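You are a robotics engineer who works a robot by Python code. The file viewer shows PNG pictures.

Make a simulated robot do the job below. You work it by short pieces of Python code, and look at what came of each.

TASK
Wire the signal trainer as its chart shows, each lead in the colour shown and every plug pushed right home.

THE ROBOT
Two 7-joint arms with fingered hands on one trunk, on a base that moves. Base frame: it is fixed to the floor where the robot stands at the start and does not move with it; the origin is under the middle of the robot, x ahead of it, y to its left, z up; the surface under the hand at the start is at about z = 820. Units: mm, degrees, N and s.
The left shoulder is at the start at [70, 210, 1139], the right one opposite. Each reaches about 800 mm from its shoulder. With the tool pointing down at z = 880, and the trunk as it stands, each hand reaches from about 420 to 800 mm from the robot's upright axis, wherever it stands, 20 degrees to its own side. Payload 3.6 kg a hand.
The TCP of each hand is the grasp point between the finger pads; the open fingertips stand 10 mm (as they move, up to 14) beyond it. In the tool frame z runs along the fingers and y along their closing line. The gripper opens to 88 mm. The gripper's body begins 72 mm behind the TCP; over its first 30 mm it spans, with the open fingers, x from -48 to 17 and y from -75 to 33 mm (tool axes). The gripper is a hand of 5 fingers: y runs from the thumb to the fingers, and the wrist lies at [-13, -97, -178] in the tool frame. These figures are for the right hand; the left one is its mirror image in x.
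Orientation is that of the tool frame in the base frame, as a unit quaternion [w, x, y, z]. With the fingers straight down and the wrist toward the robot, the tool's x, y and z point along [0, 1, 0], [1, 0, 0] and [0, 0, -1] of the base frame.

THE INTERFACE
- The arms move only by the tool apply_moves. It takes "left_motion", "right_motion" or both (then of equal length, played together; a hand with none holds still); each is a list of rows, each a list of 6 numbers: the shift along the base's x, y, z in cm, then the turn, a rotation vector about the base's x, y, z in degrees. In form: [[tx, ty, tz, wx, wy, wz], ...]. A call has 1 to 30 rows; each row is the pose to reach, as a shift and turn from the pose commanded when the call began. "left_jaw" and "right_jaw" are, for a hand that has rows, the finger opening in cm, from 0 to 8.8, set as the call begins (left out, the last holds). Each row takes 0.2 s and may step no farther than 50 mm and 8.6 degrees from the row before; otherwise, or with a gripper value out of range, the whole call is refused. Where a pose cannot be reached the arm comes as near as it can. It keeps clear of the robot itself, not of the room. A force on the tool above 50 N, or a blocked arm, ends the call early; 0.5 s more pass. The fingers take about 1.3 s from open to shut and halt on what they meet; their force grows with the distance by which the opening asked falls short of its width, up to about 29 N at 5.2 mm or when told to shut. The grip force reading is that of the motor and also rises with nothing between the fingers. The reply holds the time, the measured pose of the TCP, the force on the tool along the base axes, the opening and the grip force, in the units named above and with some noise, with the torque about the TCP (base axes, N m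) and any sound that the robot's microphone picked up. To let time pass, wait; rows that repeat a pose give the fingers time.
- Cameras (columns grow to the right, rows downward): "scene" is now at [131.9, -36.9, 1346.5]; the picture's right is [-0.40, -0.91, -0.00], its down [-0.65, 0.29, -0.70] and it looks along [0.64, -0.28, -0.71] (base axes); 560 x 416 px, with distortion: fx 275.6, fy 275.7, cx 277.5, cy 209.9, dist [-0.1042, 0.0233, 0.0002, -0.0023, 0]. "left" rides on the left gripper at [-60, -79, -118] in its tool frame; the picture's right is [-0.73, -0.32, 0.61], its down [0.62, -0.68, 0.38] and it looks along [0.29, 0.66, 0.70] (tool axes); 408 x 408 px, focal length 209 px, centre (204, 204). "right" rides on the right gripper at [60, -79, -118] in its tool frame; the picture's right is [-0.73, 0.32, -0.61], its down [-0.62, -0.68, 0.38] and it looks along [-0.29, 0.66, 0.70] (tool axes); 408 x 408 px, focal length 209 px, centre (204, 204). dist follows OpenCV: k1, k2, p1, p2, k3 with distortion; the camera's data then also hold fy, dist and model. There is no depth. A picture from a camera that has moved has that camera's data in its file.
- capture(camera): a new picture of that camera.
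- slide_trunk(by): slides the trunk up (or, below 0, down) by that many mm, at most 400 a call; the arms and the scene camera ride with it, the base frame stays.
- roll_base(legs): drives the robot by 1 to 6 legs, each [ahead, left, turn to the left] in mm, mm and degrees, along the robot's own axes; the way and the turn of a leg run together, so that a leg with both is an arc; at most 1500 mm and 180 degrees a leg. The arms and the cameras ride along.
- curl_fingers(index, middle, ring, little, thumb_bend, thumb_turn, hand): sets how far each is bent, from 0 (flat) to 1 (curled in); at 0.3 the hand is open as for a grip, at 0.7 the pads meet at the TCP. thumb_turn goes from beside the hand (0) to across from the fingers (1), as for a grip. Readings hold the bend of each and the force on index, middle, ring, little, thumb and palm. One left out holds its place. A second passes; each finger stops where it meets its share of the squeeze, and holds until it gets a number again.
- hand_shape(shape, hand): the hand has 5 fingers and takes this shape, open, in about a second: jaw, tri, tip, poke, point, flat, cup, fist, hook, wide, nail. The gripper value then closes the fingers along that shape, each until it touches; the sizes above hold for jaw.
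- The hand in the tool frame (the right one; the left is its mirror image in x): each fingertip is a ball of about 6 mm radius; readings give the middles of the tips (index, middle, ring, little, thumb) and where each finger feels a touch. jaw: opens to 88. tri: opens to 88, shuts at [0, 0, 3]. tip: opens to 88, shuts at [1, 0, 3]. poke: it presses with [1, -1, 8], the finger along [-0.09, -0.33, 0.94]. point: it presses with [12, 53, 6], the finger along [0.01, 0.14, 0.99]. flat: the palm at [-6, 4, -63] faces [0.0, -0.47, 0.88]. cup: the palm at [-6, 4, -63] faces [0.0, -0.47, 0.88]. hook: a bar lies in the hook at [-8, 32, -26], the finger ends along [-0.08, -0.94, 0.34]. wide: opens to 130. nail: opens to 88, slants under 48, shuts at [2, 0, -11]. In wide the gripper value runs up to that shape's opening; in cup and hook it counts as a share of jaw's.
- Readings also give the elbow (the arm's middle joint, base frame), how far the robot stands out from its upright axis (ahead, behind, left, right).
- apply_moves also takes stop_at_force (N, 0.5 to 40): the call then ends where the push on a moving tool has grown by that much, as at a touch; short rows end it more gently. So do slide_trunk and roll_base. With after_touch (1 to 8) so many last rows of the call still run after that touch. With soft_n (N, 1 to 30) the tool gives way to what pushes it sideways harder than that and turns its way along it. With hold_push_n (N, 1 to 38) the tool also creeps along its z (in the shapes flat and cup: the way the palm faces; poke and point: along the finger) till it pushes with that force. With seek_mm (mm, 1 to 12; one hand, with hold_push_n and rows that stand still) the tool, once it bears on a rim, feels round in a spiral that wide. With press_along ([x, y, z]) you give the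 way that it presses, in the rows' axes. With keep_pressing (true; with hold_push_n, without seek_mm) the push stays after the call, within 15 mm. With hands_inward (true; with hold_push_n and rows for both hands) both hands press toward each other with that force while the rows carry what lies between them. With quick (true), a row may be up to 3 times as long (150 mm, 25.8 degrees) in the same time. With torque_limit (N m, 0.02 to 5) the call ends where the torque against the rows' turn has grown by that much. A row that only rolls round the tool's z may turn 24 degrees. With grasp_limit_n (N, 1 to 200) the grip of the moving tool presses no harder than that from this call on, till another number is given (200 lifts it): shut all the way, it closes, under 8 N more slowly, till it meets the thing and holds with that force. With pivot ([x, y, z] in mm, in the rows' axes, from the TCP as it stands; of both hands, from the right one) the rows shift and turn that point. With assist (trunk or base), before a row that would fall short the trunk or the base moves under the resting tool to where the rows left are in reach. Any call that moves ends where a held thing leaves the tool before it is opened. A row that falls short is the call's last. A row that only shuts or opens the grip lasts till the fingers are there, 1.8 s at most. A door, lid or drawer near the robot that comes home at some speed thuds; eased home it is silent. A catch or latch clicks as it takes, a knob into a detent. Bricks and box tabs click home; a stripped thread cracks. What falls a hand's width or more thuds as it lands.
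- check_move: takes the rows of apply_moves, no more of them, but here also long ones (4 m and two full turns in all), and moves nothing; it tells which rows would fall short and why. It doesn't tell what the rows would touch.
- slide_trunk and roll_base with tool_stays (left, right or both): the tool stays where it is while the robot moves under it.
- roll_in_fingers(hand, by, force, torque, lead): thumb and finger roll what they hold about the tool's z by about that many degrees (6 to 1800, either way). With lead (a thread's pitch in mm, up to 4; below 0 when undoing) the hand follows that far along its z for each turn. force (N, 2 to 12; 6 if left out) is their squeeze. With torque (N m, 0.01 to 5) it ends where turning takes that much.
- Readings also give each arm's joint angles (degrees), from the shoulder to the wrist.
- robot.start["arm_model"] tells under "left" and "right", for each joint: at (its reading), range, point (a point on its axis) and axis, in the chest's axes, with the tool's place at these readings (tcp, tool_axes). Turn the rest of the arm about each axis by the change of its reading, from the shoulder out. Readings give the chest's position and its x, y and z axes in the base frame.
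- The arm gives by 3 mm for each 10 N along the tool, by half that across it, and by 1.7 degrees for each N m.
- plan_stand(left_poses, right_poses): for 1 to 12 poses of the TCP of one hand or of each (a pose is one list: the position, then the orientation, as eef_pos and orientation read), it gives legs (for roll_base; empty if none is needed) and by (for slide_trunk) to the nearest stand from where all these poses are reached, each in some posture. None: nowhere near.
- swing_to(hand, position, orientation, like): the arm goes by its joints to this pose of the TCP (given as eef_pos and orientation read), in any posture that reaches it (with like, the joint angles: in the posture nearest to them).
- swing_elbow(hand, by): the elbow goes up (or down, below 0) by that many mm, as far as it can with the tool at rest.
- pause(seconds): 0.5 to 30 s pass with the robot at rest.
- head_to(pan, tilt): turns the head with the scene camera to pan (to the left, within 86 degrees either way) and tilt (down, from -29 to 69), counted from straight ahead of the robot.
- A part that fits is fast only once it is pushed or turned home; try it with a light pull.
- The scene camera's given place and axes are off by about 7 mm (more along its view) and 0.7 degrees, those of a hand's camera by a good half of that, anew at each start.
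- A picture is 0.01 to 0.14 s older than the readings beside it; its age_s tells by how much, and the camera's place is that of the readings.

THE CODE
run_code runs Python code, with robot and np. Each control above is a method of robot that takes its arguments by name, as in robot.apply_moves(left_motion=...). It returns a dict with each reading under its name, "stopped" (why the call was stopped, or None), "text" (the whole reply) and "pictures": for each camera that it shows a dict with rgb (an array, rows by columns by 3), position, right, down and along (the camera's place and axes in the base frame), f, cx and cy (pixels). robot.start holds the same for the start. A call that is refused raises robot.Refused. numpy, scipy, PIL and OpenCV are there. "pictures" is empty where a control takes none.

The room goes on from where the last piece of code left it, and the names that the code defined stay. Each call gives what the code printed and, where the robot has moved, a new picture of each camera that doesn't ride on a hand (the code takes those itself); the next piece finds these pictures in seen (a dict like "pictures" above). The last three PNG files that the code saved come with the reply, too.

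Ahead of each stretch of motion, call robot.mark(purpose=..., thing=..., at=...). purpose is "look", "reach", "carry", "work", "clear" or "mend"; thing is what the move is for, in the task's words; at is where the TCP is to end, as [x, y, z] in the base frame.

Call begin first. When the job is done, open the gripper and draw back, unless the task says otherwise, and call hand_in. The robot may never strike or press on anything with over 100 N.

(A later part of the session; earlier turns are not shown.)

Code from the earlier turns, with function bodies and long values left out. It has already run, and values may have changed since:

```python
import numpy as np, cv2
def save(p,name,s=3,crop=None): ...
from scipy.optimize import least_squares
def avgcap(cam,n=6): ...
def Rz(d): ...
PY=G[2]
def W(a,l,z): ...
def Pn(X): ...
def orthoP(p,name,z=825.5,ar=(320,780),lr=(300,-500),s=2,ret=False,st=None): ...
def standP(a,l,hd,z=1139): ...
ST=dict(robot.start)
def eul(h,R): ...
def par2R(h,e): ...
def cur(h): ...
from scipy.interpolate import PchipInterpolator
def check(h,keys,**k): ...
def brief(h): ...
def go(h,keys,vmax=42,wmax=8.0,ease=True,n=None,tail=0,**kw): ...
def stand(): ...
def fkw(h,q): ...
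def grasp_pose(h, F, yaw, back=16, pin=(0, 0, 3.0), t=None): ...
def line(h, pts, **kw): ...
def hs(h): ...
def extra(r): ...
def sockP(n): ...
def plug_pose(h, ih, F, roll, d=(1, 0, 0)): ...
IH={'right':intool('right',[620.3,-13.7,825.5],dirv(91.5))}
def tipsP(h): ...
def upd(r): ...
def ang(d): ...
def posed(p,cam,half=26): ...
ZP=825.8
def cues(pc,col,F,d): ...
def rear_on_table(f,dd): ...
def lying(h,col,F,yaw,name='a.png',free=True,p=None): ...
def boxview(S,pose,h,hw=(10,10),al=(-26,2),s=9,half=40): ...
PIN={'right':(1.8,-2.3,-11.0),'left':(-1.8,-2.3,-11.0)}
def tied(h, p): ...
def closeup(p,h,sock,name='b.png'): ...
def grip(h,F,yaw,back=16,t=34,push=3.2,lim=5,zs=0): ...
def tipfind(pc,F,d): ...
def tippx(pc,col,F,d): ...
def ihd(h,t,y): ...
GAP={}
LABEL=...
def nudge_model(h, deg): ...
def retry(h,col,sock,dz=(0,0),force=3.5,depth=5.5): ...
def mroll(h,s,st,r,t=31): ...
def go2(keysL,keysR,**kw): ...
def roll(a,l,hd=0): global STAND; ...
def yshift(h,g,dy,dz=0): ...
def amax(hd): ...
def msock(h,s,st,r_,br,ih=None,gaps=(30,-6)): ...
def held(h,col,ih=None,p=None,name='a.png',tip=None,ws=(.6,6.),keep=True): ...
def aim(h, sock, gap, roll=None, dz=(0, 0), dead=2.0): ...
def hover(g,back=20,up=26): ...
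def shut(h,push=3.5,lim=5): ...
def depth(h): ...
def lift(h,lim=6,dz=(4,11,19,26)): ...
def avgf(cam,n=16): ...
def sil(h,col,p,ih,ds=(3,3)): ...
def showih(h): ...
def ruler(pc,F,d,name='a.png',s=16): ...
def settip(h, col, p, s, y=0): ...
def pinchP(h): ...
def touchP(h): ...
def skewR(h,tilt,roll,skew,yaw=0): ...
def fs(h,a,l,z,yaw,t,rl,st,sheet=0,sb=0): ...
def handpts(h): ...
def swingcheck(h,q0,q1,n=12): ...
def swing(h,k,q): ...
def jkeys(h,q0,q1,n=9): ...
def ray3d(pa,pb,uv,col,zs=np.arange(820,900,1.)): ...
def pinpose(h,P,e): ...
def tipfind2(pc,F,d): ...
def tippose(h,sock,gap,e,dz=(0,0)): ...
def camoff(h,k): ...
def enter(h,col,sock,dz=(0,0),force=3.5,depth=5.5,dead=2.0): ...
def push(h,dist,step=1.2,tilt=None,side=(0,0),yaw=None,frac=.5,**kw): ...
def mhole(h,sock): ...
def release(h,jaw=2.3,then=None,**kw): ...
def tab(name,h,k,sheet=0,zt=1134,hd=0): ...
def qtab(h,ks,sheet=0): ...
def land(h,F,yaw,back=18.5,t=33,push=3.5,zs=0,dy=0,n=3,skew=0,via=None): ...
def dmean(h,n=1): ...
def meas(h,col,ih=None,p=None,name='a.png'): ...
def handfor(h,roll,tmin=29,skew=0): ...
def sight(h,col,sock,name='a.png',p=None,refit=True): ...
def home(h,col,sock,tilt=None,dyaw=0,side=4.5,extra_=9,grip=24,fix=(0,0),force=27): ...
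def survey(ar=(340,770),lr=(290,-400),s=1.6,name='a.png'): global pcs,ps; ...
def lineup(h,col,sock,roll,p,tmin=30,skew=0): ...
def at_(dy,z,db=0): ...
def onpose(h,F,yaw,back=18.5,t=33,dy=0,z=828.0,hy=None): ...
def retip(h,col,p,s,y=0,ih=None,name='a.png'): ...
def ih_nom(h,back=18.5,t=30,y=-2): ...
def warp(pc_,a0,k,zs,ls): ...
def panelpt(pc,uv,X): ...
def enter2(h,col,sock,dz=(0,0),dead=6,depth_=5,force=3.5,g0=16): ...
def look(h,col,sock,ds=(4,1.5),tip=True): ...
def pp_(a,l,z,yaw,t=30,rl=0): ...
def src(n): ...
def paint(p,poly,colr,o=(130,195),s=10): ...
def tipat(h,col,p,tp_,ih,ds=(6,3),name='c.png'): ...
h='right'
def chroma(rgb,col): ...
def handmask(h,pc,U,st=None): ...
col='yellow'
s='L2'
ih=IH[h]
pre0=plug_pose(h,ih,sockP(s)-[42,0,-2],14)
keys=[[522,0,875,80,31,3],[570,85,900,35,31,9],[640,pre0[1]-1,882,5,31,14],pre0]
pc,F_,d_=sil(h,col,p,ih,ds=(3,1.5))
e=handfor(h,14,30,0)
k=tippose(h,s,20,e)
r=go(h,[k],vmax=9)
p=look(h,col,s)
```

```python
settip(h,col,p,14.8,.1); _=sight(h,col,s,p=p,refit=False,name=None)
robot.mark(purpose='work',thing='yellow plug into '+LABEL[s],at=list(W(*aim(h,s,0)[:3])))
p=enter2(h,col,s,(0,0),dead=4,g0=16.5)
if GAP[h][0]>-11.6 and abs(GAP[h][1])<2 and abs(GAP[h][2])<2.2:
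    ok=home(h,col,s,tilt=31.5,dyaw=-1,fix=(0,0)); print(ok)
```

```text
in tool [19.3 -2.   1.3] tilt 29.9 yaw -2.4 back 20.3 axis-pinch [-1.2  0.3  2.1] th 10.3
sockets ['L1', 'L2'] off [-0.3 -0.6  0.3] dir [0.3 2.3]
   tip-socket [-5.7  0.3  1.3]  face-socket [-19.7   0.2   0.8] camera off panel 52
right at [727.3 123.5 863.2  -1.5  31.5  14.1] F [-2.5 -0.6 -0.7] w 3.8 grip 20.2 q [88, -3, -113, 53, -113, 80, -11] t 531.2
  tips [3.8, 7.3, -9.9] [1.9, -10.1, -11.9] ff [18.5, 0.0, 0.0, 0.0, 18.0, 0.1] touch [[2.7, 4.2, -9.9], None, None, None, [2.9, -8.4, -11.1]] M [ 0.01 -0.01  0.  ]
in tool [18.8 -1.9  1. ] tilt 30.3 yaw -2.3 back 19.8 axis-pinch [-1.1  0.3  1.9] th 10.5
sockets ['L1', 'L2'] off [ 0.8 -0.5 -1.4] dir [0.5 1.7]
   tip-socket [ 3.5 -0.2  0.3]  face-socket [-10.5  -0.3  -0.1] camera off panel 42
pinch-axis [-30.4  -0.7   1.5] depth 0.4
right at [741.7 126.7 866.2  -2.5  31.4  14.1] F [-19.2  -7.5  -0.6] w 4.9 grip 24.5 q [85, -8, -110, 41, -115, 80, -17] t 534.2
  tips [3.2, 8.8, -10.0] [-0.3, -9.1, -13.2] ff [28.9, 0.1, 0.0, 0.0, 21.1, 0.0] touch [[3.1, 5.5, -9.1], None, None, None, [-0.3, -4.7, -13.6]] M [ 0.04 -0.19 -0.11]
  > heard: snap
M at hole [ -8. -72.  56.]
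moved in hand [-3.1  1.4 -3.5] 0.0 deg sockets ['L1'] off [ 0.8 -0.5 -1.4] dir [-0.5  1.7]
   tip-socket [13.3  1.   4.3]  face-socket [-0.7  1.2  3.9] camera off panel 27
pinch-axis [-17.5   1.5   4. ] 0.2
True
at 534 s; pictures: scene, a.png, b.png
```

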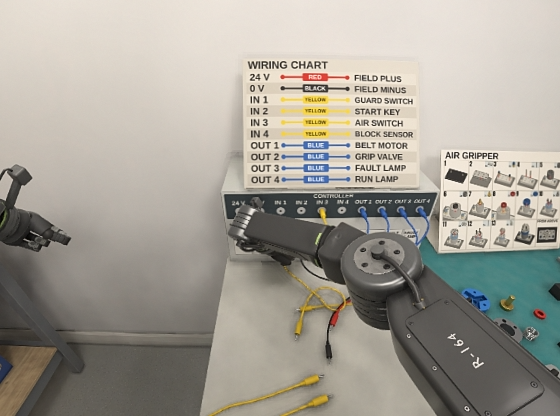

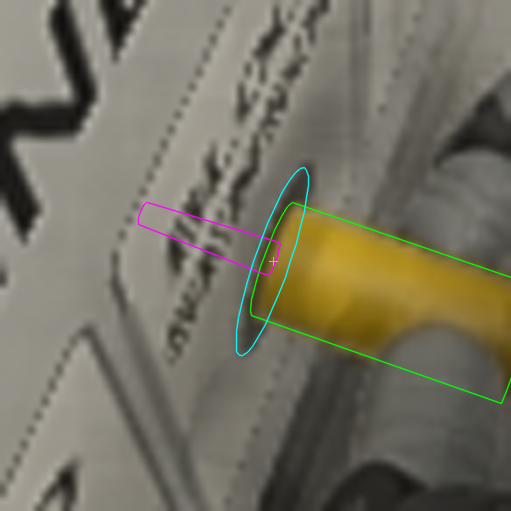

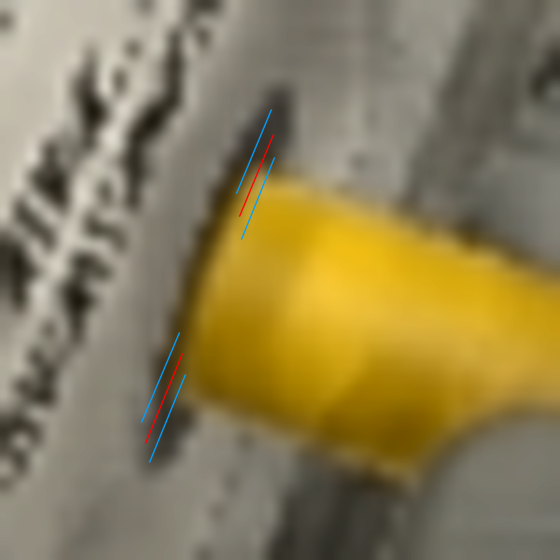

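```python
survey(ar=(400,720),lr=(200,-150),s=3,name='a.png')
BL=(0,50,100,149,200,250,300)
def pk(h,F,yaw,back=19,t=32):
    g=grasp_pose(h,[F[0],F[1],828.6],yaw,back=back,pin=PIN[h],t=t); return [g,hover(g,20,42)]
def ins(h,s_,rl):
    ihn=ih_nom(h,19.5,31,-2); return [plug_pose(h,ihn,sockP(s_)-[gp,0,0],rl) for gp in (42,-6)]
tab('F1 R','right',pk('right',[525,86],150))
tab('U5 R','right',ins('right','U5',12))
tab('R1 R','right',pk('right',[521,-5],160))
tab('L1 R','right',ins('right','L1',14))
tab('K1 R','right',pk('right',[451,2],185))
tab('K1 L','left',pk('left',[451,2],-175))
tab('U1 R','right',ins('right','U1',14))
tab('U1 L','left',ins('left','U1',14))
tab('E2 R','right',pk('right',[587,82],95))
tab('U2 R','right',ins('right','U2',14))
tab('G2 L','left',pk('left',[398,47],-77))
tab('G1 L','left',pk('left',[435,58],-75))
tab('L0 L','left',ins('left','L0',25))
tab('U3 L','left',ins('left','U3',14))
```

```text
F1 R [4, 2, -1, -3, -2, -3, -4]
U5 R [6, 9, 10, 10, 9, 10, 12]
R1 R [-2, -5, -4, -5, -6, -8, -11]
L1 R [-99, -99, -99, -99, 10, 12, 12]
K1 R [-5, -7, -7, -8, -7, -8, -8]
K1 L [-3, -1, 1, 2, 1, -5, -99]
U1 R [-99, -99, -99, 2, 7, 9, 10]
U1 L [11, 10, 9, 7, 0, -99, -99]
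E2 R [16, 19, 24, 30, 36, 39, 21]
U2 R [-99, -99, 2, 7, 9, 10, 11]
G2 L [-9, -5, 1, 6, 4, 2, 0]
G1 L [-7, -2, 3, 8, 9, 6, 3]
L0 L [20, 18, 18, 17, 17, 10, -99]
U3 L [9, 7, 0, -99, -99, -99, -99]
at 534 s; pictures: a.png
```

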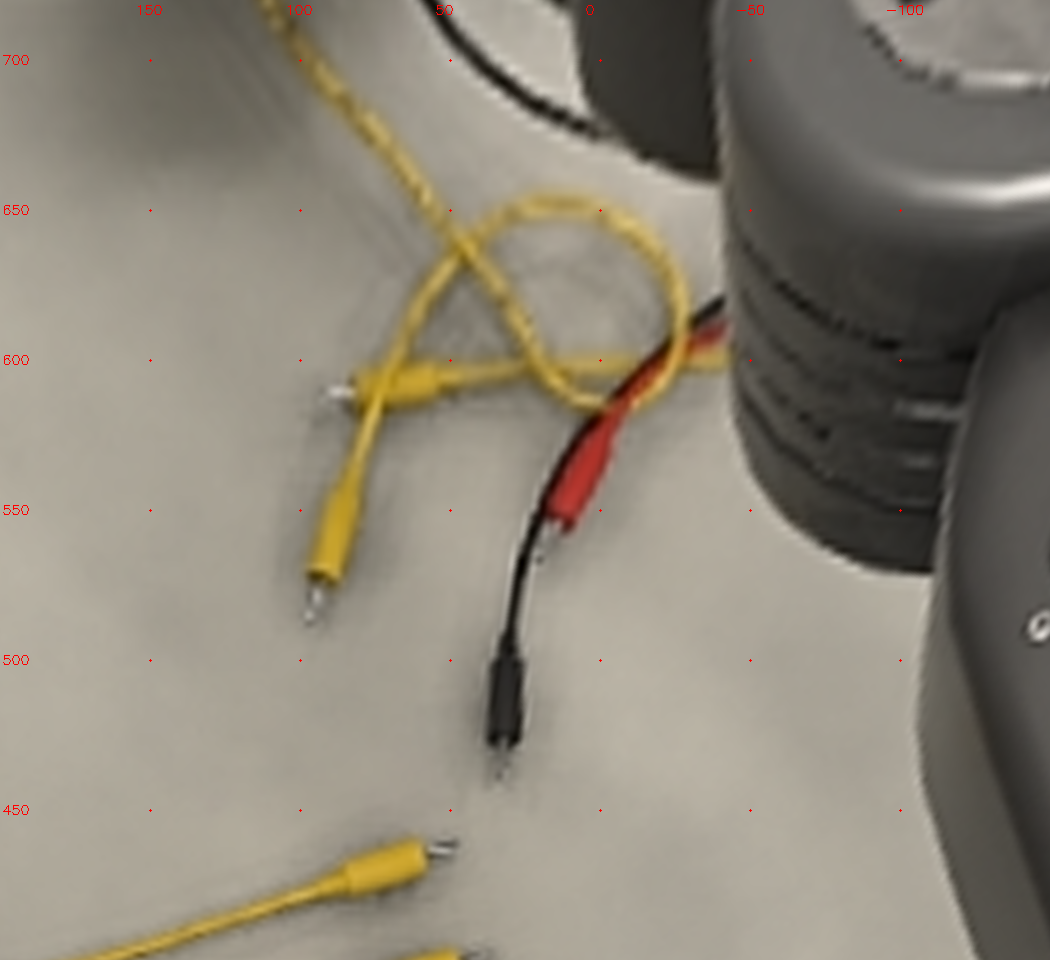

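```python
BL=(-100,-50,0,50,100,149,200,250,300,350)
print(BL)
for nm,F_,y_ in (('F1',[526,92],168),('R1',[545,14],155),('K1',[471,33],178)):
    for hh in ('right','left'):
        yy=y_ if hh=='right' else y_-360
        for sh in (0,1,-1):
            o=[round(min(fs(hh,*kk,standP(64,l,0,1134),sh)[0] for kk in pk(hh,F_,yy))) for l in BL]
            if max(o)>-10: print(nm,hh,sh,o)
for hh,s_ in (('right','U5'),('left','U5'),('right','L1'),('left','L1')):
    for sh in (0,1,-1):
        o=[round(min(fs(hh,*kk,standP(64,l,0,1134),sh)[0] for kk in ins(hh,s_,14))) for l in BL]
        if max(o)>-10: print(s_,hh,sh,o)
print(ST['right_joint angles'],ST['left_joint angles']); print([ (j['range']) for j in robot.start['arm_model']['right']['joints']] if 'joints' in robot.start['arm_model']['right'] else robot.start['arm_model']['right'])
```

```text
(-100, -50, 0, 50, 100, 149, 200, 250, 300, 350)
F1 right 0 [-2, 0, 0, -1, -2, -5, -7, -7, -8, -11]
F1 right 1 [5, 20, 25, 24, 23, 20, 16, 12, 7, 1]
F1 left 0 [-11, -11, -9, -7, -6, -99, -99, -99, -99, -99]
F1 left 1 [-7, -4, -2, -2, -3, -99, -99, -99, -99, -99]
R1 right 0 [1, 0, -1, -2, -4, -4, -5, -7, -9, -10]
R1 right 1 [31, 29, 31, 29, 26, 22, 17, 11, 4, -7]
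K1 right 0 [0, -1, -3, -5, -6, -7, -8, -7, -8, -10]
K1 right 1 [23, 26, 25, 23, 20, 17, 13, 9, 3, -3]
K1 left 0 [-8, -7, -5, -4, -3, -2, -2, -99, -99, -99]
K1 left 1 [14, 17, 20, 21, 22, 20, 13, -99, -99, -99]
U5 right 0 [-99, 2, 7, 9, 10, 11, 11, 11, 12, 14]
U5 right 1 [-99, 2, 3, 2, 2, 4, 8, 11, 12, 14]
U5 left 0 [9, 7, 0, -99, -99, -99, -99, -99, -99, -99]
U5 left 1 [3, 4, 0, -99, -99, -99, -99, -99, -99, -99]
L1 right 0 [-99, -99, -99, -99, -99, -99, 10, 12, 12, 13]
L1 right 1 [-99, -99, -99, -99, -99, -99, -3, -3, -2, 1]
L1 left 0 [15, 13, 14, 12, 12, 10, -99, -99, -99, -99]
L1 left 1 [7, 4, 0, -2, -3, -3, -99, -99, -99, -99]
[85.2, -7.9, -110.3, 40.7, -114.6, 79.7, -17.4] [132.8, 82.4, -125.5, 108.9, -101.4, 62.3, -85.1]
{'at': [16.49, 112.46, 9.13, 113.94, -75.16, 70.33, -152.79], 'range': [[-66.0, 170.0], [-23.0, 147.0], [-147.0, 147.0], [2.0, 144.0], [-164.0, 164.0], [-81.0, 81.0], [-172.0, 172.0]], 'point': [[67.9, -140.8, 0.5], [67.9, -208.7, 0.6], [57.9, -293.7, 34.4], [60.7, -490.3, 125.5], [149.7, -474.0, 162.4], [322.1, -388.7, 209.4], [355.3, -388.8, 165.5]], 'axis': [[0.0, -1.0, 0.0014], [-0.9583, -0.0004, -0.2856], [-0.1091, -0.9237, 0.3673], [-0.4128, 0.3783, 0.8286], [0.8707, 0.4308, 0.2371], [-0.3641, 0.8889, -0.278], [0.6043, -0.0017, -0.7967]], 'slides': [False, False, False, False, False, False, False], 'tcp': [419.5, -376.5, 31.8], 'tool_axes': [[0.0002, 1.0, -0.0019], [1.0, -0.0002, 0.0032], [0.0032, -0.0019, -1.0]]}
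at 534 s; pictures: none, as the robot has not moved
```

```python
BL=(149,200,250,300,350,400,450)
print(BL)
for s_ in ('U5','L1','U1','U2','U0'):
    for rl in (5,14,25,35):
        tab('%s r%d sh1'%(s_,rl),'right',ins('right',s_,rl),1)
st=standP(64,149,0,1134)
F,yw=np.array([526,92.,ZP]),168
g,hv=pk('right',F,yw,back=20,t=31)
k0=np.array([640,100,940,-3,31,14.]); m0,q0=fs('right',*k0,stand(),0); print(m0,q0.round())
for dz in (0,40):
    k1=hv+[0,0,dz,0,0,0]; m1,q1=fs('right',*k1,stand(),1); print(k1.round(),m1,q1.round())
swingcheck('right',q0,q1)
```

```text
(149, 200, 250, 300, 350, 400, 450)
U5 r5 sh1 [3, 6, 8, 8, 9, 12, 15]
U5 r14 sh1 [4, 8, 11, 12, 14, 14, 18]
U5 r25 sh1 [6, 10, 15, 17, 17, 19, 21]
U5 r35 sh1 [8, 13, 20, 19, 20, 21, 22]
L1 r5 sh1 [-99, -1, -3, -3, -1, 1, 4]
L1 r14 sh1 [-99, -3, -3, -2, 1, 4, 7]
L1 r25 sh1 [-2, -3, -2, 1, 4, 8, 13]
L1 r35 sh1 [-1, -1, 1, 4, 8, 12, 17]
U1 r5 sh1 [-99, 2, 3, 3, 3, 6, 8]
U1 r14 sh1 [2, 3, 2, 2, 4, 8, 11]
U1 r25 sh1 [4, 2, 2, 3, 6, 10, 15]
U1 r35 sh1 [2, 2, 2, 4, 8, 13, 20]
U2 r5 sh1 [2, 3, 3, 4, 6, 8, 8]
U2 r14 sh1 [3, 2, 2, 4, 8, 11, 12]
U2 r25 sh1 [2, 2, 3, 6, 10, 15, 17]
U2 r35 sh1 [2, 2, 4, 8, 13, 20, 19]
U0 r5 sh1 [-99, -99, 2, 3, 2, 3, 6]
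U0 r14 sh1 [-99, 2, 3, 2, 2, 4, 8]
U0 r25 sh1 [-99, 4, 2, 2, 3, 6, 10]
U0 r35 sh1 [3, 2, 2, 2, 4, 8, 13]
10.368721785391969 [ 118.   -1. -135.   88.  -86.   71.    7.]
[562.  87. 860. 168.  31.   0.] 20.838739601504635 [  94.   23. -126.   67.  -17.   60.  121.]
[562.  87. 900. 168.  31.   0.] 19.591349700796457 [  99.   24. -126.   70.  -17.   61.  124.]
0.00 [641. 100. 942.] [-3. 31. 14.] min z 930 (4) max a 658
0.09 [635.  91. 930.] [-19.  29.  23.] min z 913 (4) max a 663
0.18 [627.  83. 918.] [-37.  24.  29.] min z 901 (4) max a 660
0.27 [618.  76. 908.] [-57.  17.  33.] min z 893 (4) max a 653
0.36 [608.  71. 898.] [-77.   9.  33.] min z 889 (1) max a 640
0.45 [596.  67. 890.] [-97.   4.  29.] min z 881 (0) max a 643
0.55 [585.  67. 885.] [245.   1.  24.] min z 875 (0) max a 653
0.64 [575.  68. 882.] [228.   2.  17.] min z 872 (0) max a 662
0.73 [566.  71. 882.] [213.   6.  11.] min z 872 (0) max a 670
0.82 [560.  76. 885.] [197.  12.   5.] min z 876 (0) max a 677
0.91 [559.  81. 892.] [183.  21.   2.] min z 883 (0) max a 683
1.00 [562.  85. 902.] [168.  31.   0.] min z 893 (0) max a 687
at 534 s; pictures: none, as the robot has not moved
```

```python
h='right'; col='yellow'
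r=release(h,jaw=2.1,then=[[675,112,925,-3,31,14],k0])
robot.mark(purpose='reach',thing='yellow lead from BLOCK SENSOR, free plug',at=list(W(*g[:3])))
k1=hv+[0,0,25,0,0,0]; m1,q1=fs(h,*k1,stand(),1)
swingcheck(h,ST['right_joint angles'],q1,n=8)
r=swing(h,k1,q1)
p=avgcap(h,5); save(p,'b.png',2.4); survey(ar=(400,720),lr=(250,-290),s=2,name='c.png')
```

```text
right at [740.4 124.4 864.6  -2.6  31.5  14.1] F [ 1.6 -0.2  1.4] w 4.2 grip 23.5 q [86, -6, -110, 46, -115, 81, -15] t 535.2
right at [638.2 100.3 940.7  -2.9  30.9  14.1] F [-0.5  0.6  0.6] w 22.8 grip 0.1 q [115, 3, -129, 90, -92, 76, 8] t 538.6
0.00 [636. 101. 941.] [-3. 31. 14.] min z 930 (4) max a 654
0.14 [625.  85. 919.] [-29.  25.  26.] min z 903 (4) max a 659
0.29 [610.  73. 900.] [-59.  15.  31.] min z 888 (4) max a 649
0.43 [592.  65. 884.] [-90.   6.  28.] min z 875 (0) max a 639
0.57 [575.  64. 874.] [241.   2.  20.] min z 864 (0) max a 655
0.71 [562.  69. 870.] [216.   6.  11.] min z 860 (0) max a 669
0.86 [556.  77. 874.] [192.  16.   3.] min z 865 (0) max a 679
1.00 [561.  85. 885.] [168.  31.   0.] min z 876 (0) max a 687
right at [561.8  88.5 884.  168.   31.3   0.2] F [-0.3  0.  -0.3] w 22.8 grip 0.1 q [97, 25, -124, 71, -19, 60, 125] t 540.9
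at 541 s; pictures: scene, b.png, c.png
```

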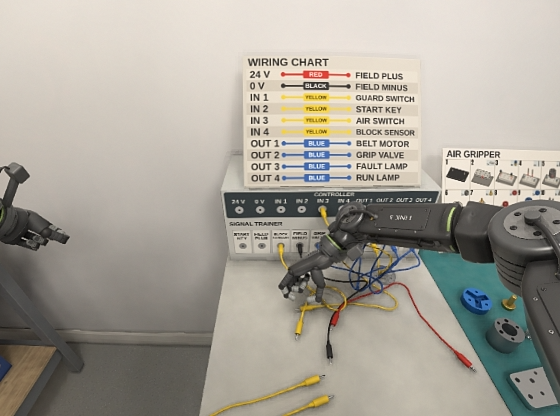

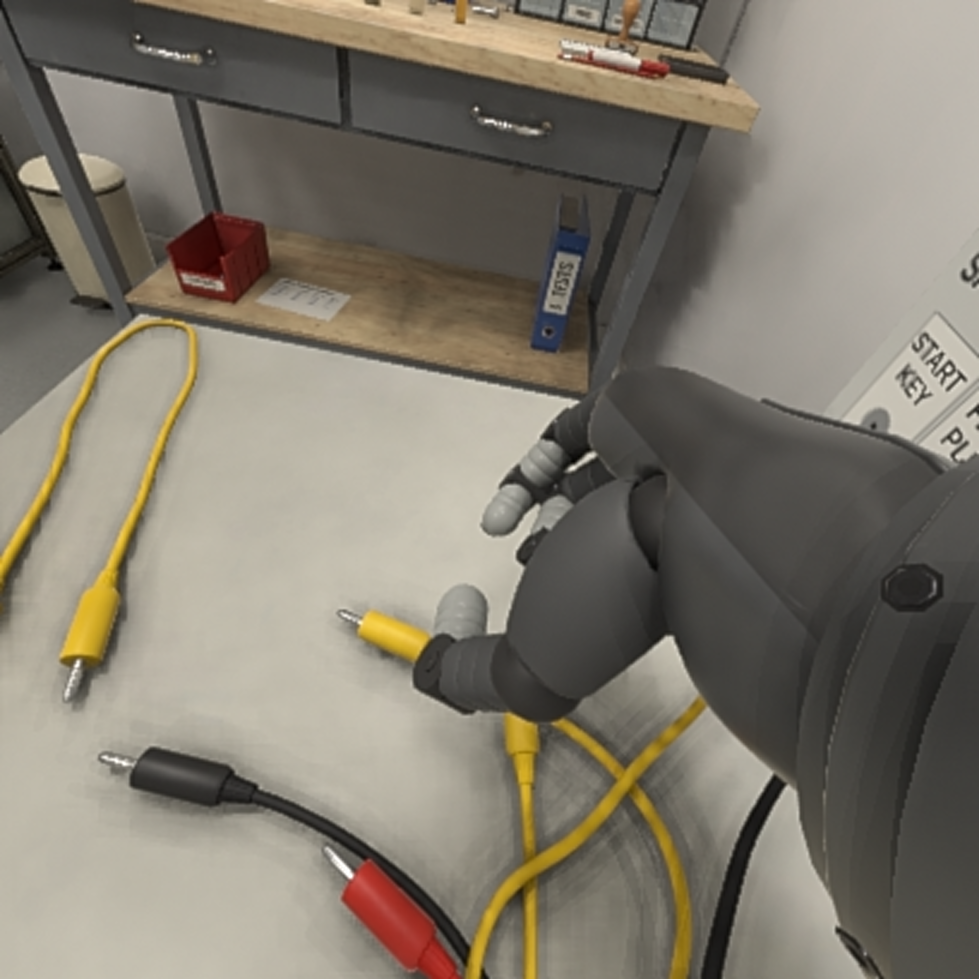

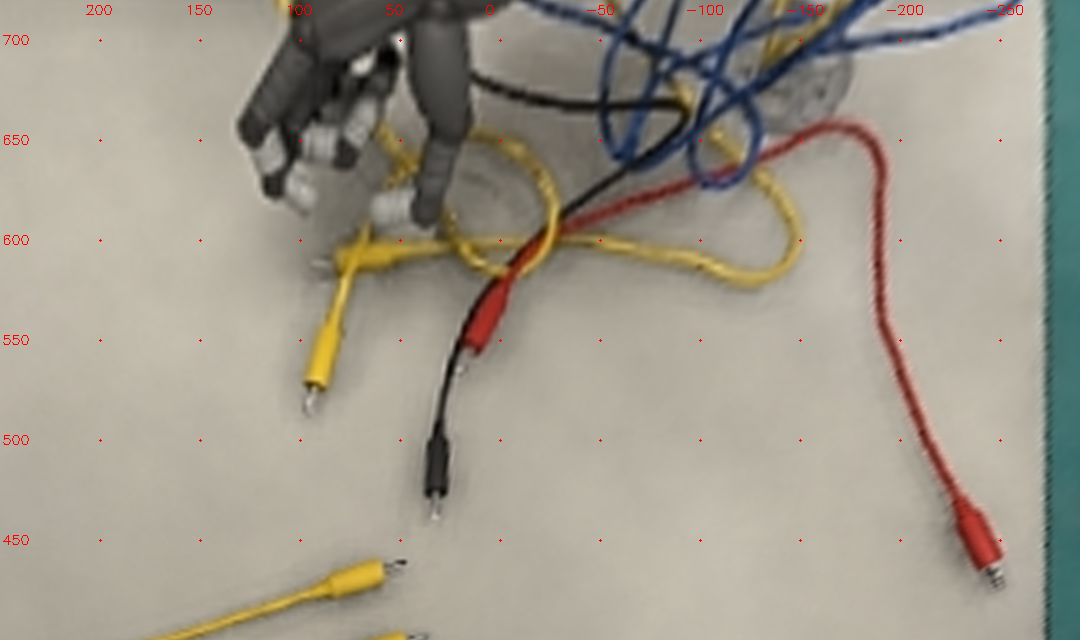

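```python
F,yw=lying(h,col,F,yw,p=p,free=True)
ps=avgcap('scene',16); pcs=posed(ps,'S'); orthoP(pcs,'b.png',824,(540,700),(40,-200),5,st=20);
```

```text
flat fit [527.1  92.1 825.8] [166.5  -0. ] 0.079 -0.13
free fit [527.   93.3 823. ] [164.   -6.2]
at 541 s; pictures: a.png, b.png
```

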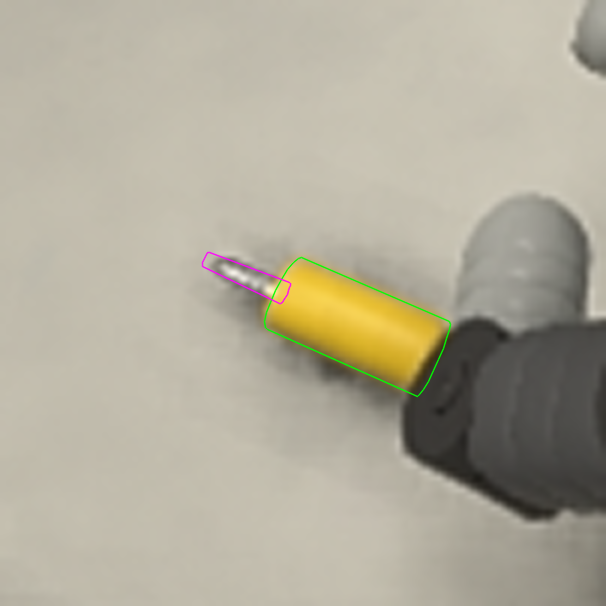

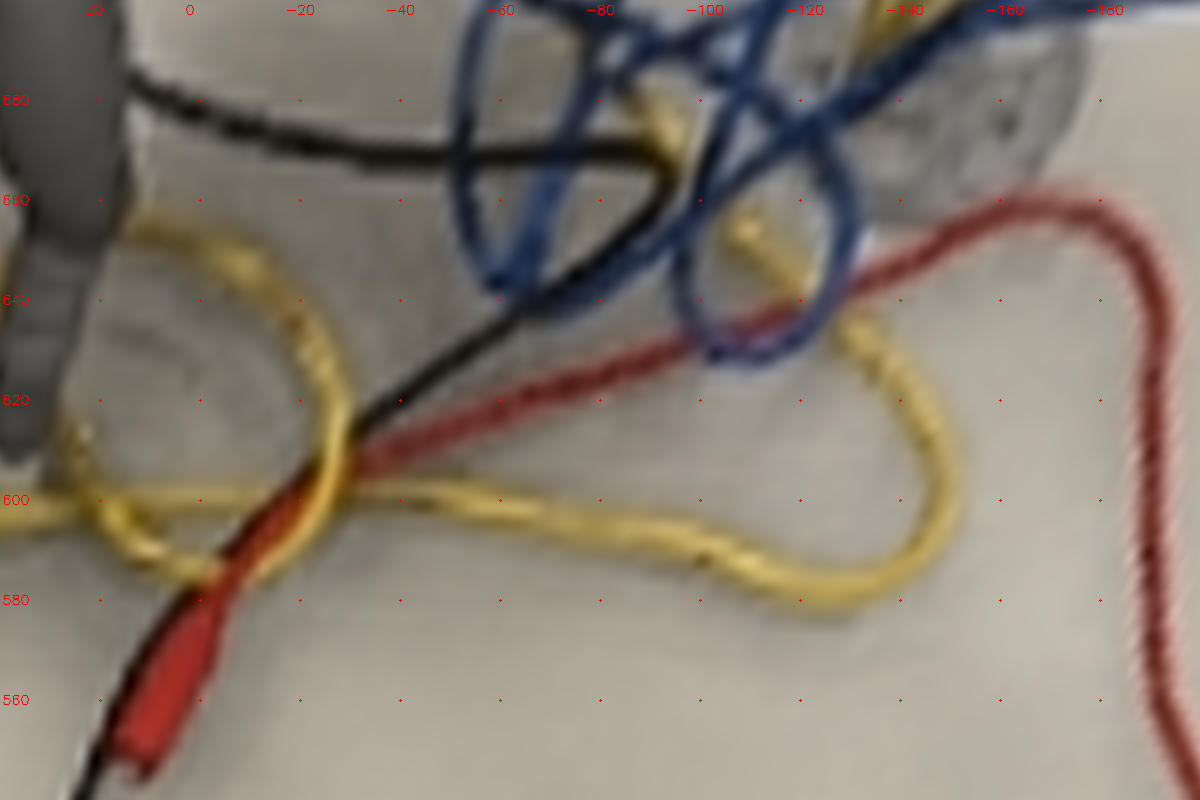

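```python
s='U5'
zb=land(h,F,yw,back=20,t=29,skew=1); print(zb)
if zb<828.9:
    shut(h); robot.mark(purpose='carry',thing='yellow plug to IN 4',at=list(W(*(sockP(s)-[45,0,0])))); lift(h,lim=6,dz=(4,11,18))
    ih=ih_nom(h,20,32,-2); p=meas(h,col,ih=ih); save(p,'b.png',2.4)
else:
    p=avgcap(h,5); save(p,'b.png',2.4)
```

```text
right at [543.8  89.3 819.7 165.7  28.9  -0.3] F [ 0.3 -0.6  3.1] w 22.8 grip 0.1 q [91, 27, -126, 75, -21, 50, 122] t 542.9
right at [544.   89.3 819.4 165.6  28.7  -0.2] F [ 1.2 -0.2  3.8] w 22.4 grip 0.1 q [91, 27, -126, 75, -21, 49, 122] t 543.9
  tips [1.7, 17.1, -10.8] [2.3, -17.4, -11.6] ff [0.0, 0.0, 0.0, 1.7, 0.1, 0.0] touch [None, None, None, [-34.7, 4.5, -34.1], None] M [-0.03 -0.15 -0.02]
  ballsP [array([551.8, 104.9, 829.8]), array([543.1,  71.5, 830.6])] touchP [array([590.5,  81.9, 832.7])]
830.6081958017064
at 544 s; pictures: scene, b.png
```

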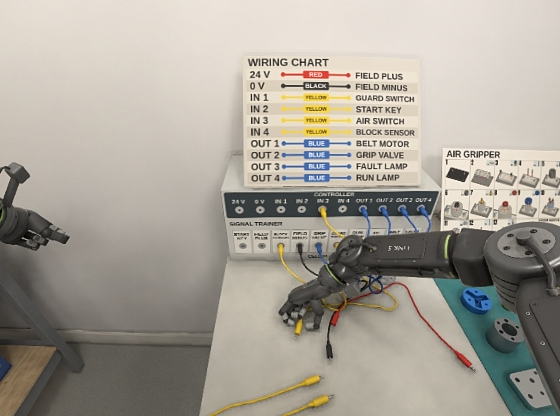

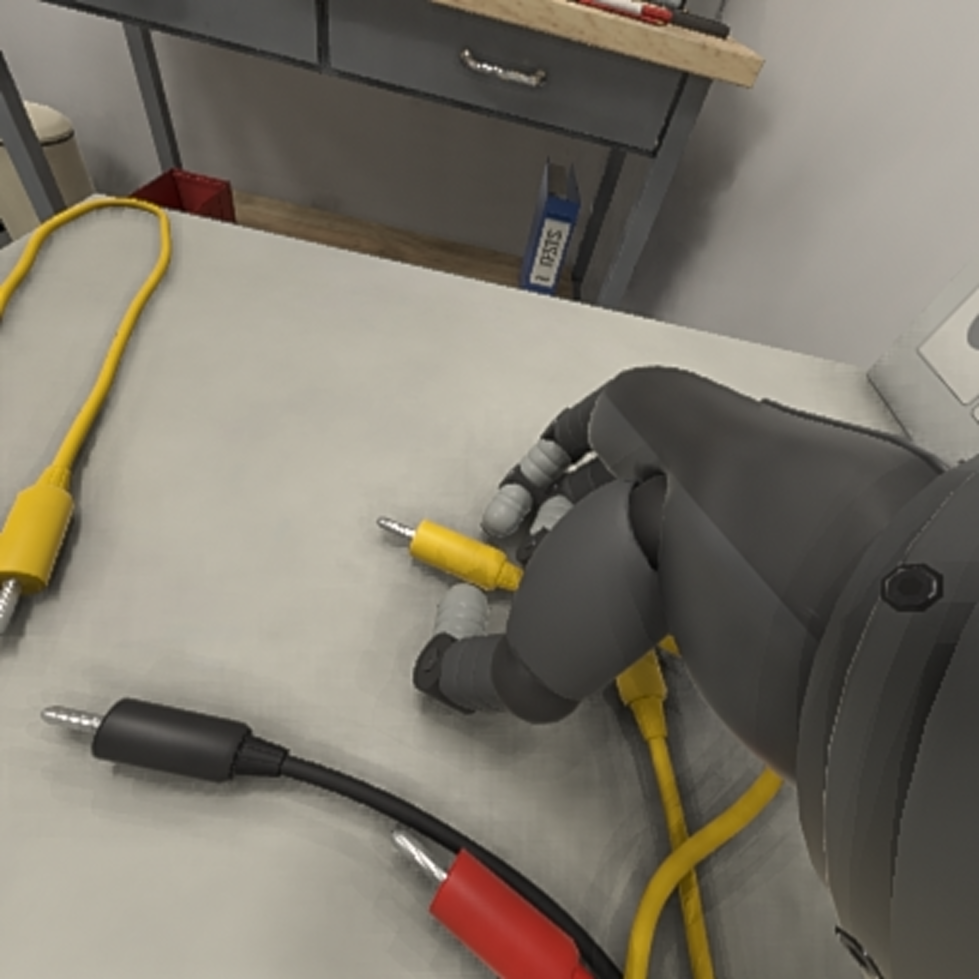

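```python
F,yw=lying(h,col,F,yw,p=p,free=True)
g=onpose(h,F,yw,back=20,t=25.5,z=828.2,hy=yw-1); c=cur(h); print(g.round(1))
r=line(h,[c+(g-c)*u for u in(.5,1,1)],hold_push_n=3.5,press_along=[0,0,-1]); hs(h); tipsP(h)
def zballs(h):
    T=np.array(ST[h+'_fingertips']); c=cur(h); return max((c[:3]+Pn(par2R(h,c[3:])@T[i]))[2] for i in(0,4))
zb=zballs(h); print(zb)
if zb<829.6:
    shut(h); robot.mark(purpose='carry',thing='yellow plug to IN 4',at=list(W(*(sockP(s)-[45,0,0])))); lift(h,lim=6,dz=(4,11,18))
    ih=ih_nom(h,20,29,-2); p=meas(h,col,ih=ih); save(p,'b.png',2.4)
```

```text
flat fit [527.2  92.3 825.8] [164.5  -0. ] 0.097 0.18
free fit [526.8  92.7 825.2] [164.7  -1.4]
[544.2  89.7 817.2 163.5  25.5  -0.3]
right at [544.3  89.7 817.2 163.2  25.4  -0.4] F [ 0.6 -0.3  0.3] w 22.4 grip 0.0 q [93, 28, -127, 80, -23, 43, 123] t 545.3
  tips [1.7, 17.1, -10.8] [2.3, -17.4, -11.6] ff [0.0, 0.0, 0.0, 0.3, 0.0, 0.0] touch [None, None, None, [-32.3, 2.4, -35.8], None] M [-0.04 -0.05 -0.01]
  ballsP [array([552.2, 105.1, 827.8]), array([542.1,  72.1, 828.6])] touchP [array([587.6,  79. , 835.7])]
828.5602643441516
right at [543.5  89.7 815.7 163.4  25.4  -0.4] F [0.1 1.5 1.9] w 7.4 grip 4.9 q [93, 28, -127, 80, -23, 43, 123] t 547.9
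  tips [2.8, 7.7, -11.2] [1.8, -12.0, -12.0] ff [4.7, 0.0, 0.7, 2.0, 4.9, 0.0] touch [[3.2, 3.6, -10.7], None, [-30.3, 16.5, -25.0], [-31.5, 1.3, -38.1], [2.0, -7.6, -10.6]] M [-0.03 -0.06  0.07]
  ballsP [array([547.8,  96.4, 827.1]), array([543.4,  77.2, 827.2])] touchP [array([546.1,  92.6, 826.8]), array([584.7,  94.6, 825.4]), array([586.7,  78. , 836.6]), array([543.9,  81.6, 826.1])]
right at [542.6  89.  831.5 163.2  25.5  -0.4] F [-0.3 -0.5 -0.5] w 6.5 grip 5.4 q [95, 29, -127, 82, -23, 43, 124] t 549.1
  tips [2.7, 7.2, -10.0] [1.8, -12.0, -12.0] ff [5.3, 0.0, 0.0, 0.1, 5.2, 0.0] touch [[3.5, 4.2, -11.1], None, None, None, [1.7, -8.0, -11.2]] M [-0.02  0.05 -0.03]
  shallow by -0.3
tip reads 14.3; in tool [19.  -2.8 -0.1] tilt 29.4 yaw -2.1 back 20.0 axis-pinch [-0.6  0.3  1.1] th 9.9
at 549 s; pictures: scene, a.png, b.png
```

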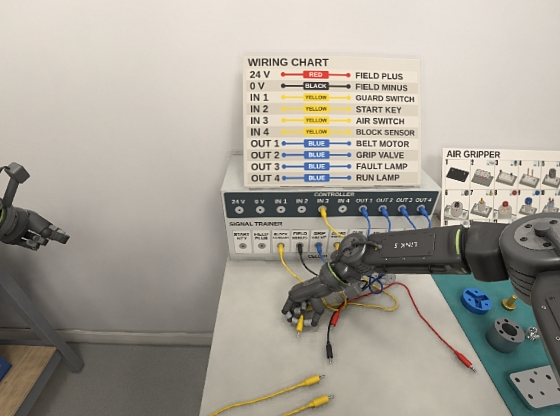

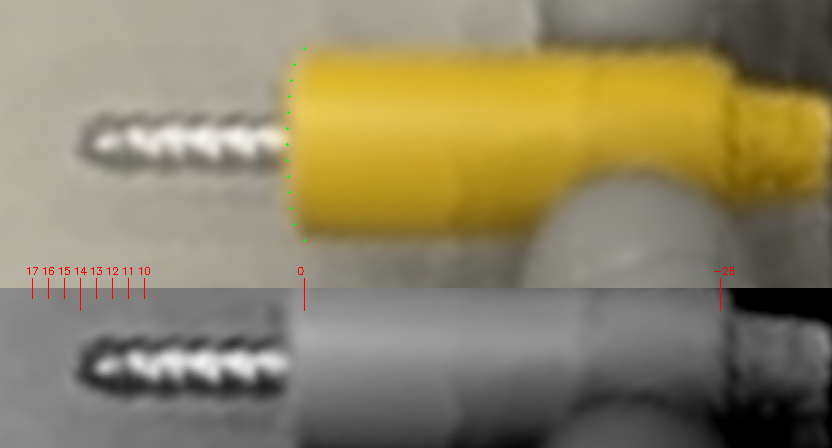

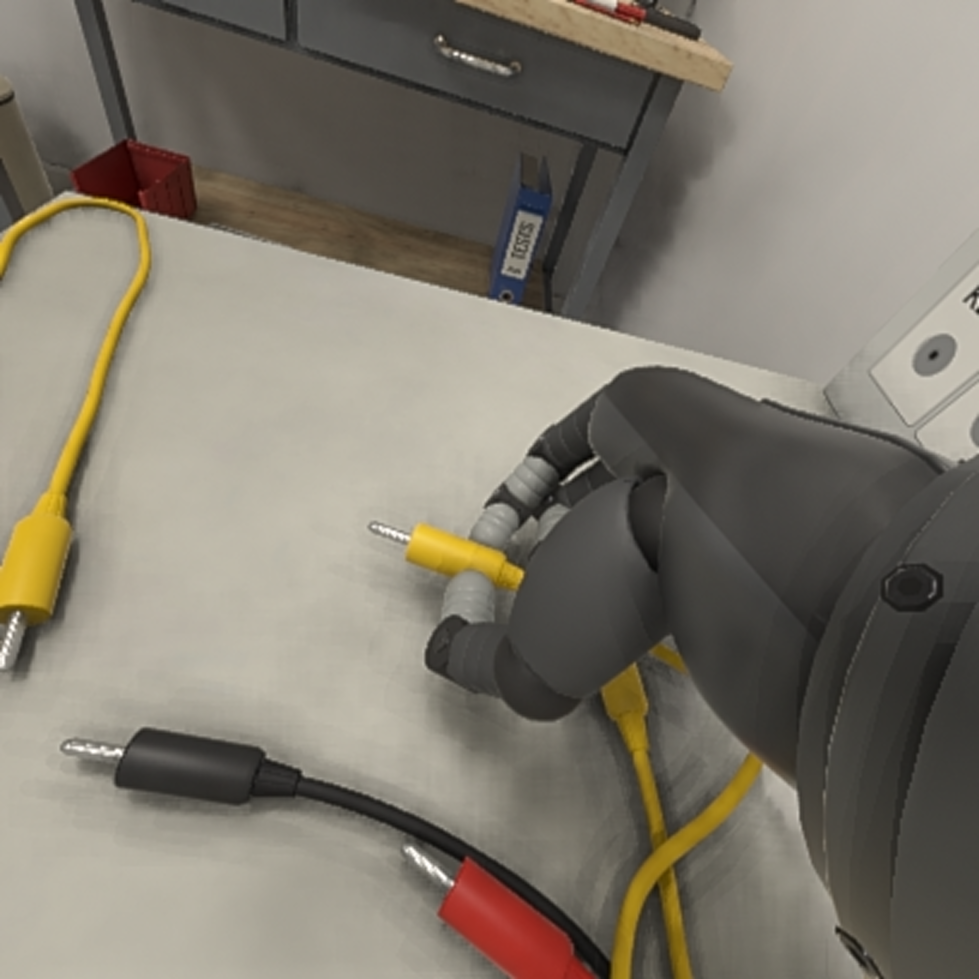

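```python
ih=IH[h]; pre0=plug_pose(h,ih,sockP(s)-[42,0,-2],14); print(pre0.round(1))
keys=[[548,80,870,150,27,2],[555,40,915,105,30,6],[575,-10,960,50,30,10],[635,pre0[1],pre0[2]+1,4,30,14],pre0]
for bl in (149,230):
    st=standP(64,bl,0,stand()[3])
    for k in keys+[pre0+[48,0,0,0,0,0]]:
        m,q=fs(h,*k,st,1); print(bl,np.round(k),round(m),q.round())
```

```text
[695.  -26.6 981.4  -2.1  28.9  13.9]
149 [548  80 870 150  27   2] 35 [  88.   40. -108.   90.  129.  -44.  -24.]
149 [555  40 915 105  30   6] 31 [ 101.   55. -116.  113.   83.  -31.   58.]
149 [575 -10 960  50  30  10] 19 [ 117.   51. -125.  125.   55.  -60.  138.]
149 [635. -27. 982.   4.  30.  14.] 0 [ 119.   32. -125.  105.   75.  -79.  172.]
149 [695. -27. 981.  -2.  29.  14.] 6 [ 117.   22. -129.   86.   84.  -75.  166.]
149 [743. -27. 981.  -2.  29.  14.] 12 [ 115.   14. -135.   69.   92.  -69.  156.]
230 [548  80 870 150  27   2] 30 [  93.   49. -115.   89.  -41.   49.  142.]
230 [555  40 915 105  30   6] 34 [  91.   68. -104.  110.   96.  -37.   34.]
230 [575 -10 960  50  30  10] 20 [ 117.   67. -124.  124.   57.  -57.  120.]
230 [635. -27. 982.   4.  30.  14.] 8 [ 124.   43. -133.  108.   72.  -73.  164.]
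230 [695. -27. 981.  -2.  29.  14.] 11 [ 120.   31. -135.   89.   82.  -70.  160.]
230 [743. -27. 981.  -2.  29.  14.] 12 [ 114.   26. -132.   72.   85.  -69.  151.]
at 549 s; pictures: none, as the robot has not moved
```

```python
def roll_stay(a,l,hand):
    c=Pn(ST['chest position']); h0=stand()[2]-PY; v=Rz(-h0)@np.array([a-c[0],l-c[1],0])
    r=upd(robot.roll_base(legs=[[float(v[0]),float(v[1]),0]],tool_stays=hand)); extra(r); print('base',Pn(ST['chest position']).round(1),round(stand()[2]-PY,1)); brief('left'); brief('right'); return r
r=roll_stay(64,228,'right'); hs(h)
check(h,keys,vmax=32)
m,q1=fs(h,*keys[3],stand(),1); swingcheck(h,ST['right_joint angles'],q1,n=10)
```

```text
base [  65.9  229.1 1136.8] -0.5
left at [ 591.2  611.5 1040.5  -40.3   34.    15.1] F [-0.6  0.   0.2] w 21.5 grip 0.1 q [133, 83, -125, 109, -101, 63, -85] t 551.4
right at [545.1  88.4 831.7 163.2  25.5  -0.4] F [-0.3 -0.1  0.2] w 6.5 grip 5.6 q [95, 38, -128, 81, -24, 50, 118] t 551.4
  tips [2.6, 7.2, -9.7] [1.8, -12.0, -12.0] ff [5.2, 0.0, 0.0, 0.1, 5.2, 0.0] touch [[3.0, 3.4, -11.0], None, None, None, [1.6, -7.8, -10.6]] M [-0.02 -0.01  0.01]
24 rows: right hand would fall short: row 8, 9, 10, 11, 12, 13, 14, 15, 16, 17, 18, 19, 20, 21, 22, 23, 24 (row 8: joint 3, 7 at its end (1 is at the shoulder); short by 10.0 mm and 8.0 degrees; another posture of the arm reaches the last pose; with assist the robot looks for a place from which the rows are in reach)
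right fingertips at the last pose, as now bent (base frame): [[656.0, -220.0, 991.0], [630.0, -210.0, 1021.0], [617.0, -203.0, 1019.0], [607.0, -198.0, 1019.0], [660.0, -202.0, 996.0]]
0.00 [543.  90. 833.] [163.  25.  -0.] min z 824 (0) max a 644
0.11 [585. 124. 868.] [146.  27.  -7.] min z 859 (0) max a 668
0.22 [626. 142. 905.] [127.  32. -11.] min z 896 (0) max a 700
0.33 [665. 143. 938.] [108.  38. -12.] min z 930 (0) max a 730
0.44 [695. 129. 964.] [90. 44. -9.] min z 956 (0) max a 746
0.56 [714. 104. 980.] [72. 48. -3.] min z 968 (4) max a 759
0.67 [719.  72. 987.] [55. 48.  3.] min z 968 (4) max a 756
0.78 [707.  37. 987.] [38. 45. 10.] min z 966 (4) max a 733
0.89 [679.   4. 984.] [21. 39. 14.] min z 966 (4) max a 693
1.00 [635. -27. 982.] [ 4. 30. 14.] min z 972 (4) max a 650
at 551 s; pictures: scene
```

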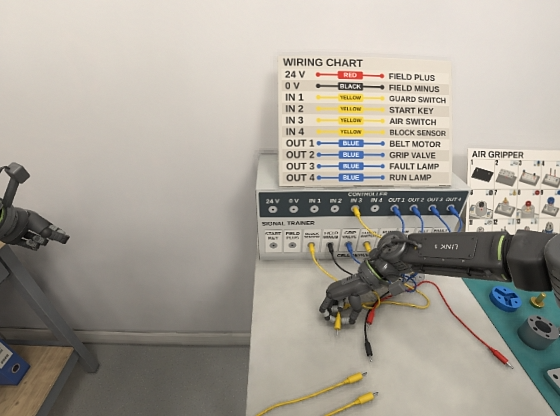

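```python
def wkeys(h,q0,q1,Ps,n=12,ex=1.0):
    # wrist joints go linearly, the TCP follows the points Ps
    q0=np.array(q0,float); q1=np.array(q1,float); P0=Pn(fkw(h,q0)[0]); P1=Pn(fkw(h,q1)[0]); PP=np.array([P0]+list(Ps)+[P1]); f=PchipInterpolator(np.linspace(0,1,len(PP)),PP); K=[]; Q=[]
    for u in np.linspace(0,1,n):
        qn=q0+(q1-q0)*u; qn[4:]=q0[4:]+(q1[4:]-q0[4:])*u**ex
        sol=least_squares(lambda x:np.r_[Pn(fkw(h,np.r_[x,qn[4:]])[0])-f(u),(x-qn[:4])*[.02,.02,.2,.02]],qn[:4]); q=np.r_[sol.x,qn[4:]]; o=fkw(h,q); K.append(np.r_[Pn(o[0]),eul(h,o[1])]); Q.append(q)
    K=np.array(K); K[:,3]=np.degrees(np.unwrap(np.radians(K[:,3]))); K[:,3]+=round((cur(h)[3]-K[0,3])/360)*360; e=cur(h)-K[0]
    K=np.array([k+e*(1-u) for k,u in zip(K,np.linspace(0,1,n))]); return K,np.array(Q)
m,q1=fs(h,*keys[2],stand(),1)
K,Qs=wkeys(h,ST['right_joint angles'],q1,[[548,75,885],[555,40,930]],n=10)
for k,q in zip(K,Qs): print(k.round(),q.round())
kk=list(K[1:])+keys[3:]; check(h,kk,vmax=32)
```

```text
[545.  88. 832. 163.  26.  -0.] [  95.   38. -128.   81.  -24.   50.  118.]
[546.  86. 850. 147.  29.  -9.] [  96.   48. -127.   90.  -15.   38.  118.]
[548.  80. 867. 130.  36. -13.] [  96.   57. -127.   99.   -6.   26.  119.]
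[549.  74. 884. 114.  42. -12.] [  96.   63. -126.  107.    3.   14.  119.]
[551.  65. 900. 100.  46.  -9.] [  97.   68. -126.  114.   12.    2.  119.]
[553.  53. 916.  88.  48.  -5.] [ 100.   72. -125.  121.   21.  -10.  119.]
[556.  39. 929.  77.  47.   0.] [ 103.   74. -125.  125.   30.  -22.  120.]
[560.  25. 941.  68.  44.   5.] [ 107.   74. -124.  127.   39.  -34.  120.]
[567.   8. 951.  59.  38.   8.] [ 112.   71. -123.  127.   48.  -46.  120.]
[575. -10. 960.  50.  30.  10.] [ 116.   67. -123.  124.   57.  -58.  120.]
25 rows: every row is in reach
right fingertips at the last pose, as now bent (base frame): [[656.0, -220.0, 991.0], [630.0, -210.0, 1021.0], [617.0, -203.0, 1019.0], [607.0, -198.0, 1019.0], [660.0, -202.0, 996.0]]
at 551 s; pictures: scene
```

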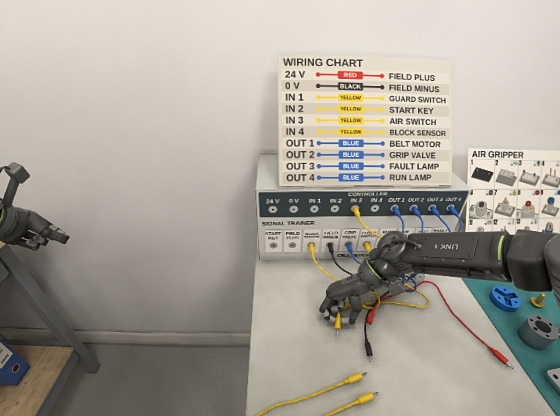

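```python
r=go(h,list(K[1:])+[keys[3]],jaw=0,grasp_limit_n=21,vmax=32); hs(h); extra(r); print(depth(h))
p=meas(h,col,ih=ih); save(p,'b.png',2.4); ps=avgcap('scene',6); save(ps,'c.png',2)
```

```text
right at [632.8 -26.  983.6   4.2  29.9  14. ] F [-0.4  0.4  0.2] w 5.3 grip 20.6 q [119, 45, -125, 108, 70, -78, 163] t 556.5
  tips [2.5, 6.0, -11.2] [2.0, -10.6, -11.8] ff [18.1, 0.0, 0.0, 0.1, 18.0, 0.0] touch [[3.7, 3.5, -11.3], None, None, None, [1.3, -6.9, -12.0]] M [ 0.01 -0.01  0.  ]
-0.3
tip reads 14.1; in tool [19.8 -1.6 -2.2] tilt 26.2 yaw 1.2 back 19.9 axis-pinch [-0.3  0.3  0.6] th 8.9
at 556 s; pictures: scene, a.png, b.png, c.png
```

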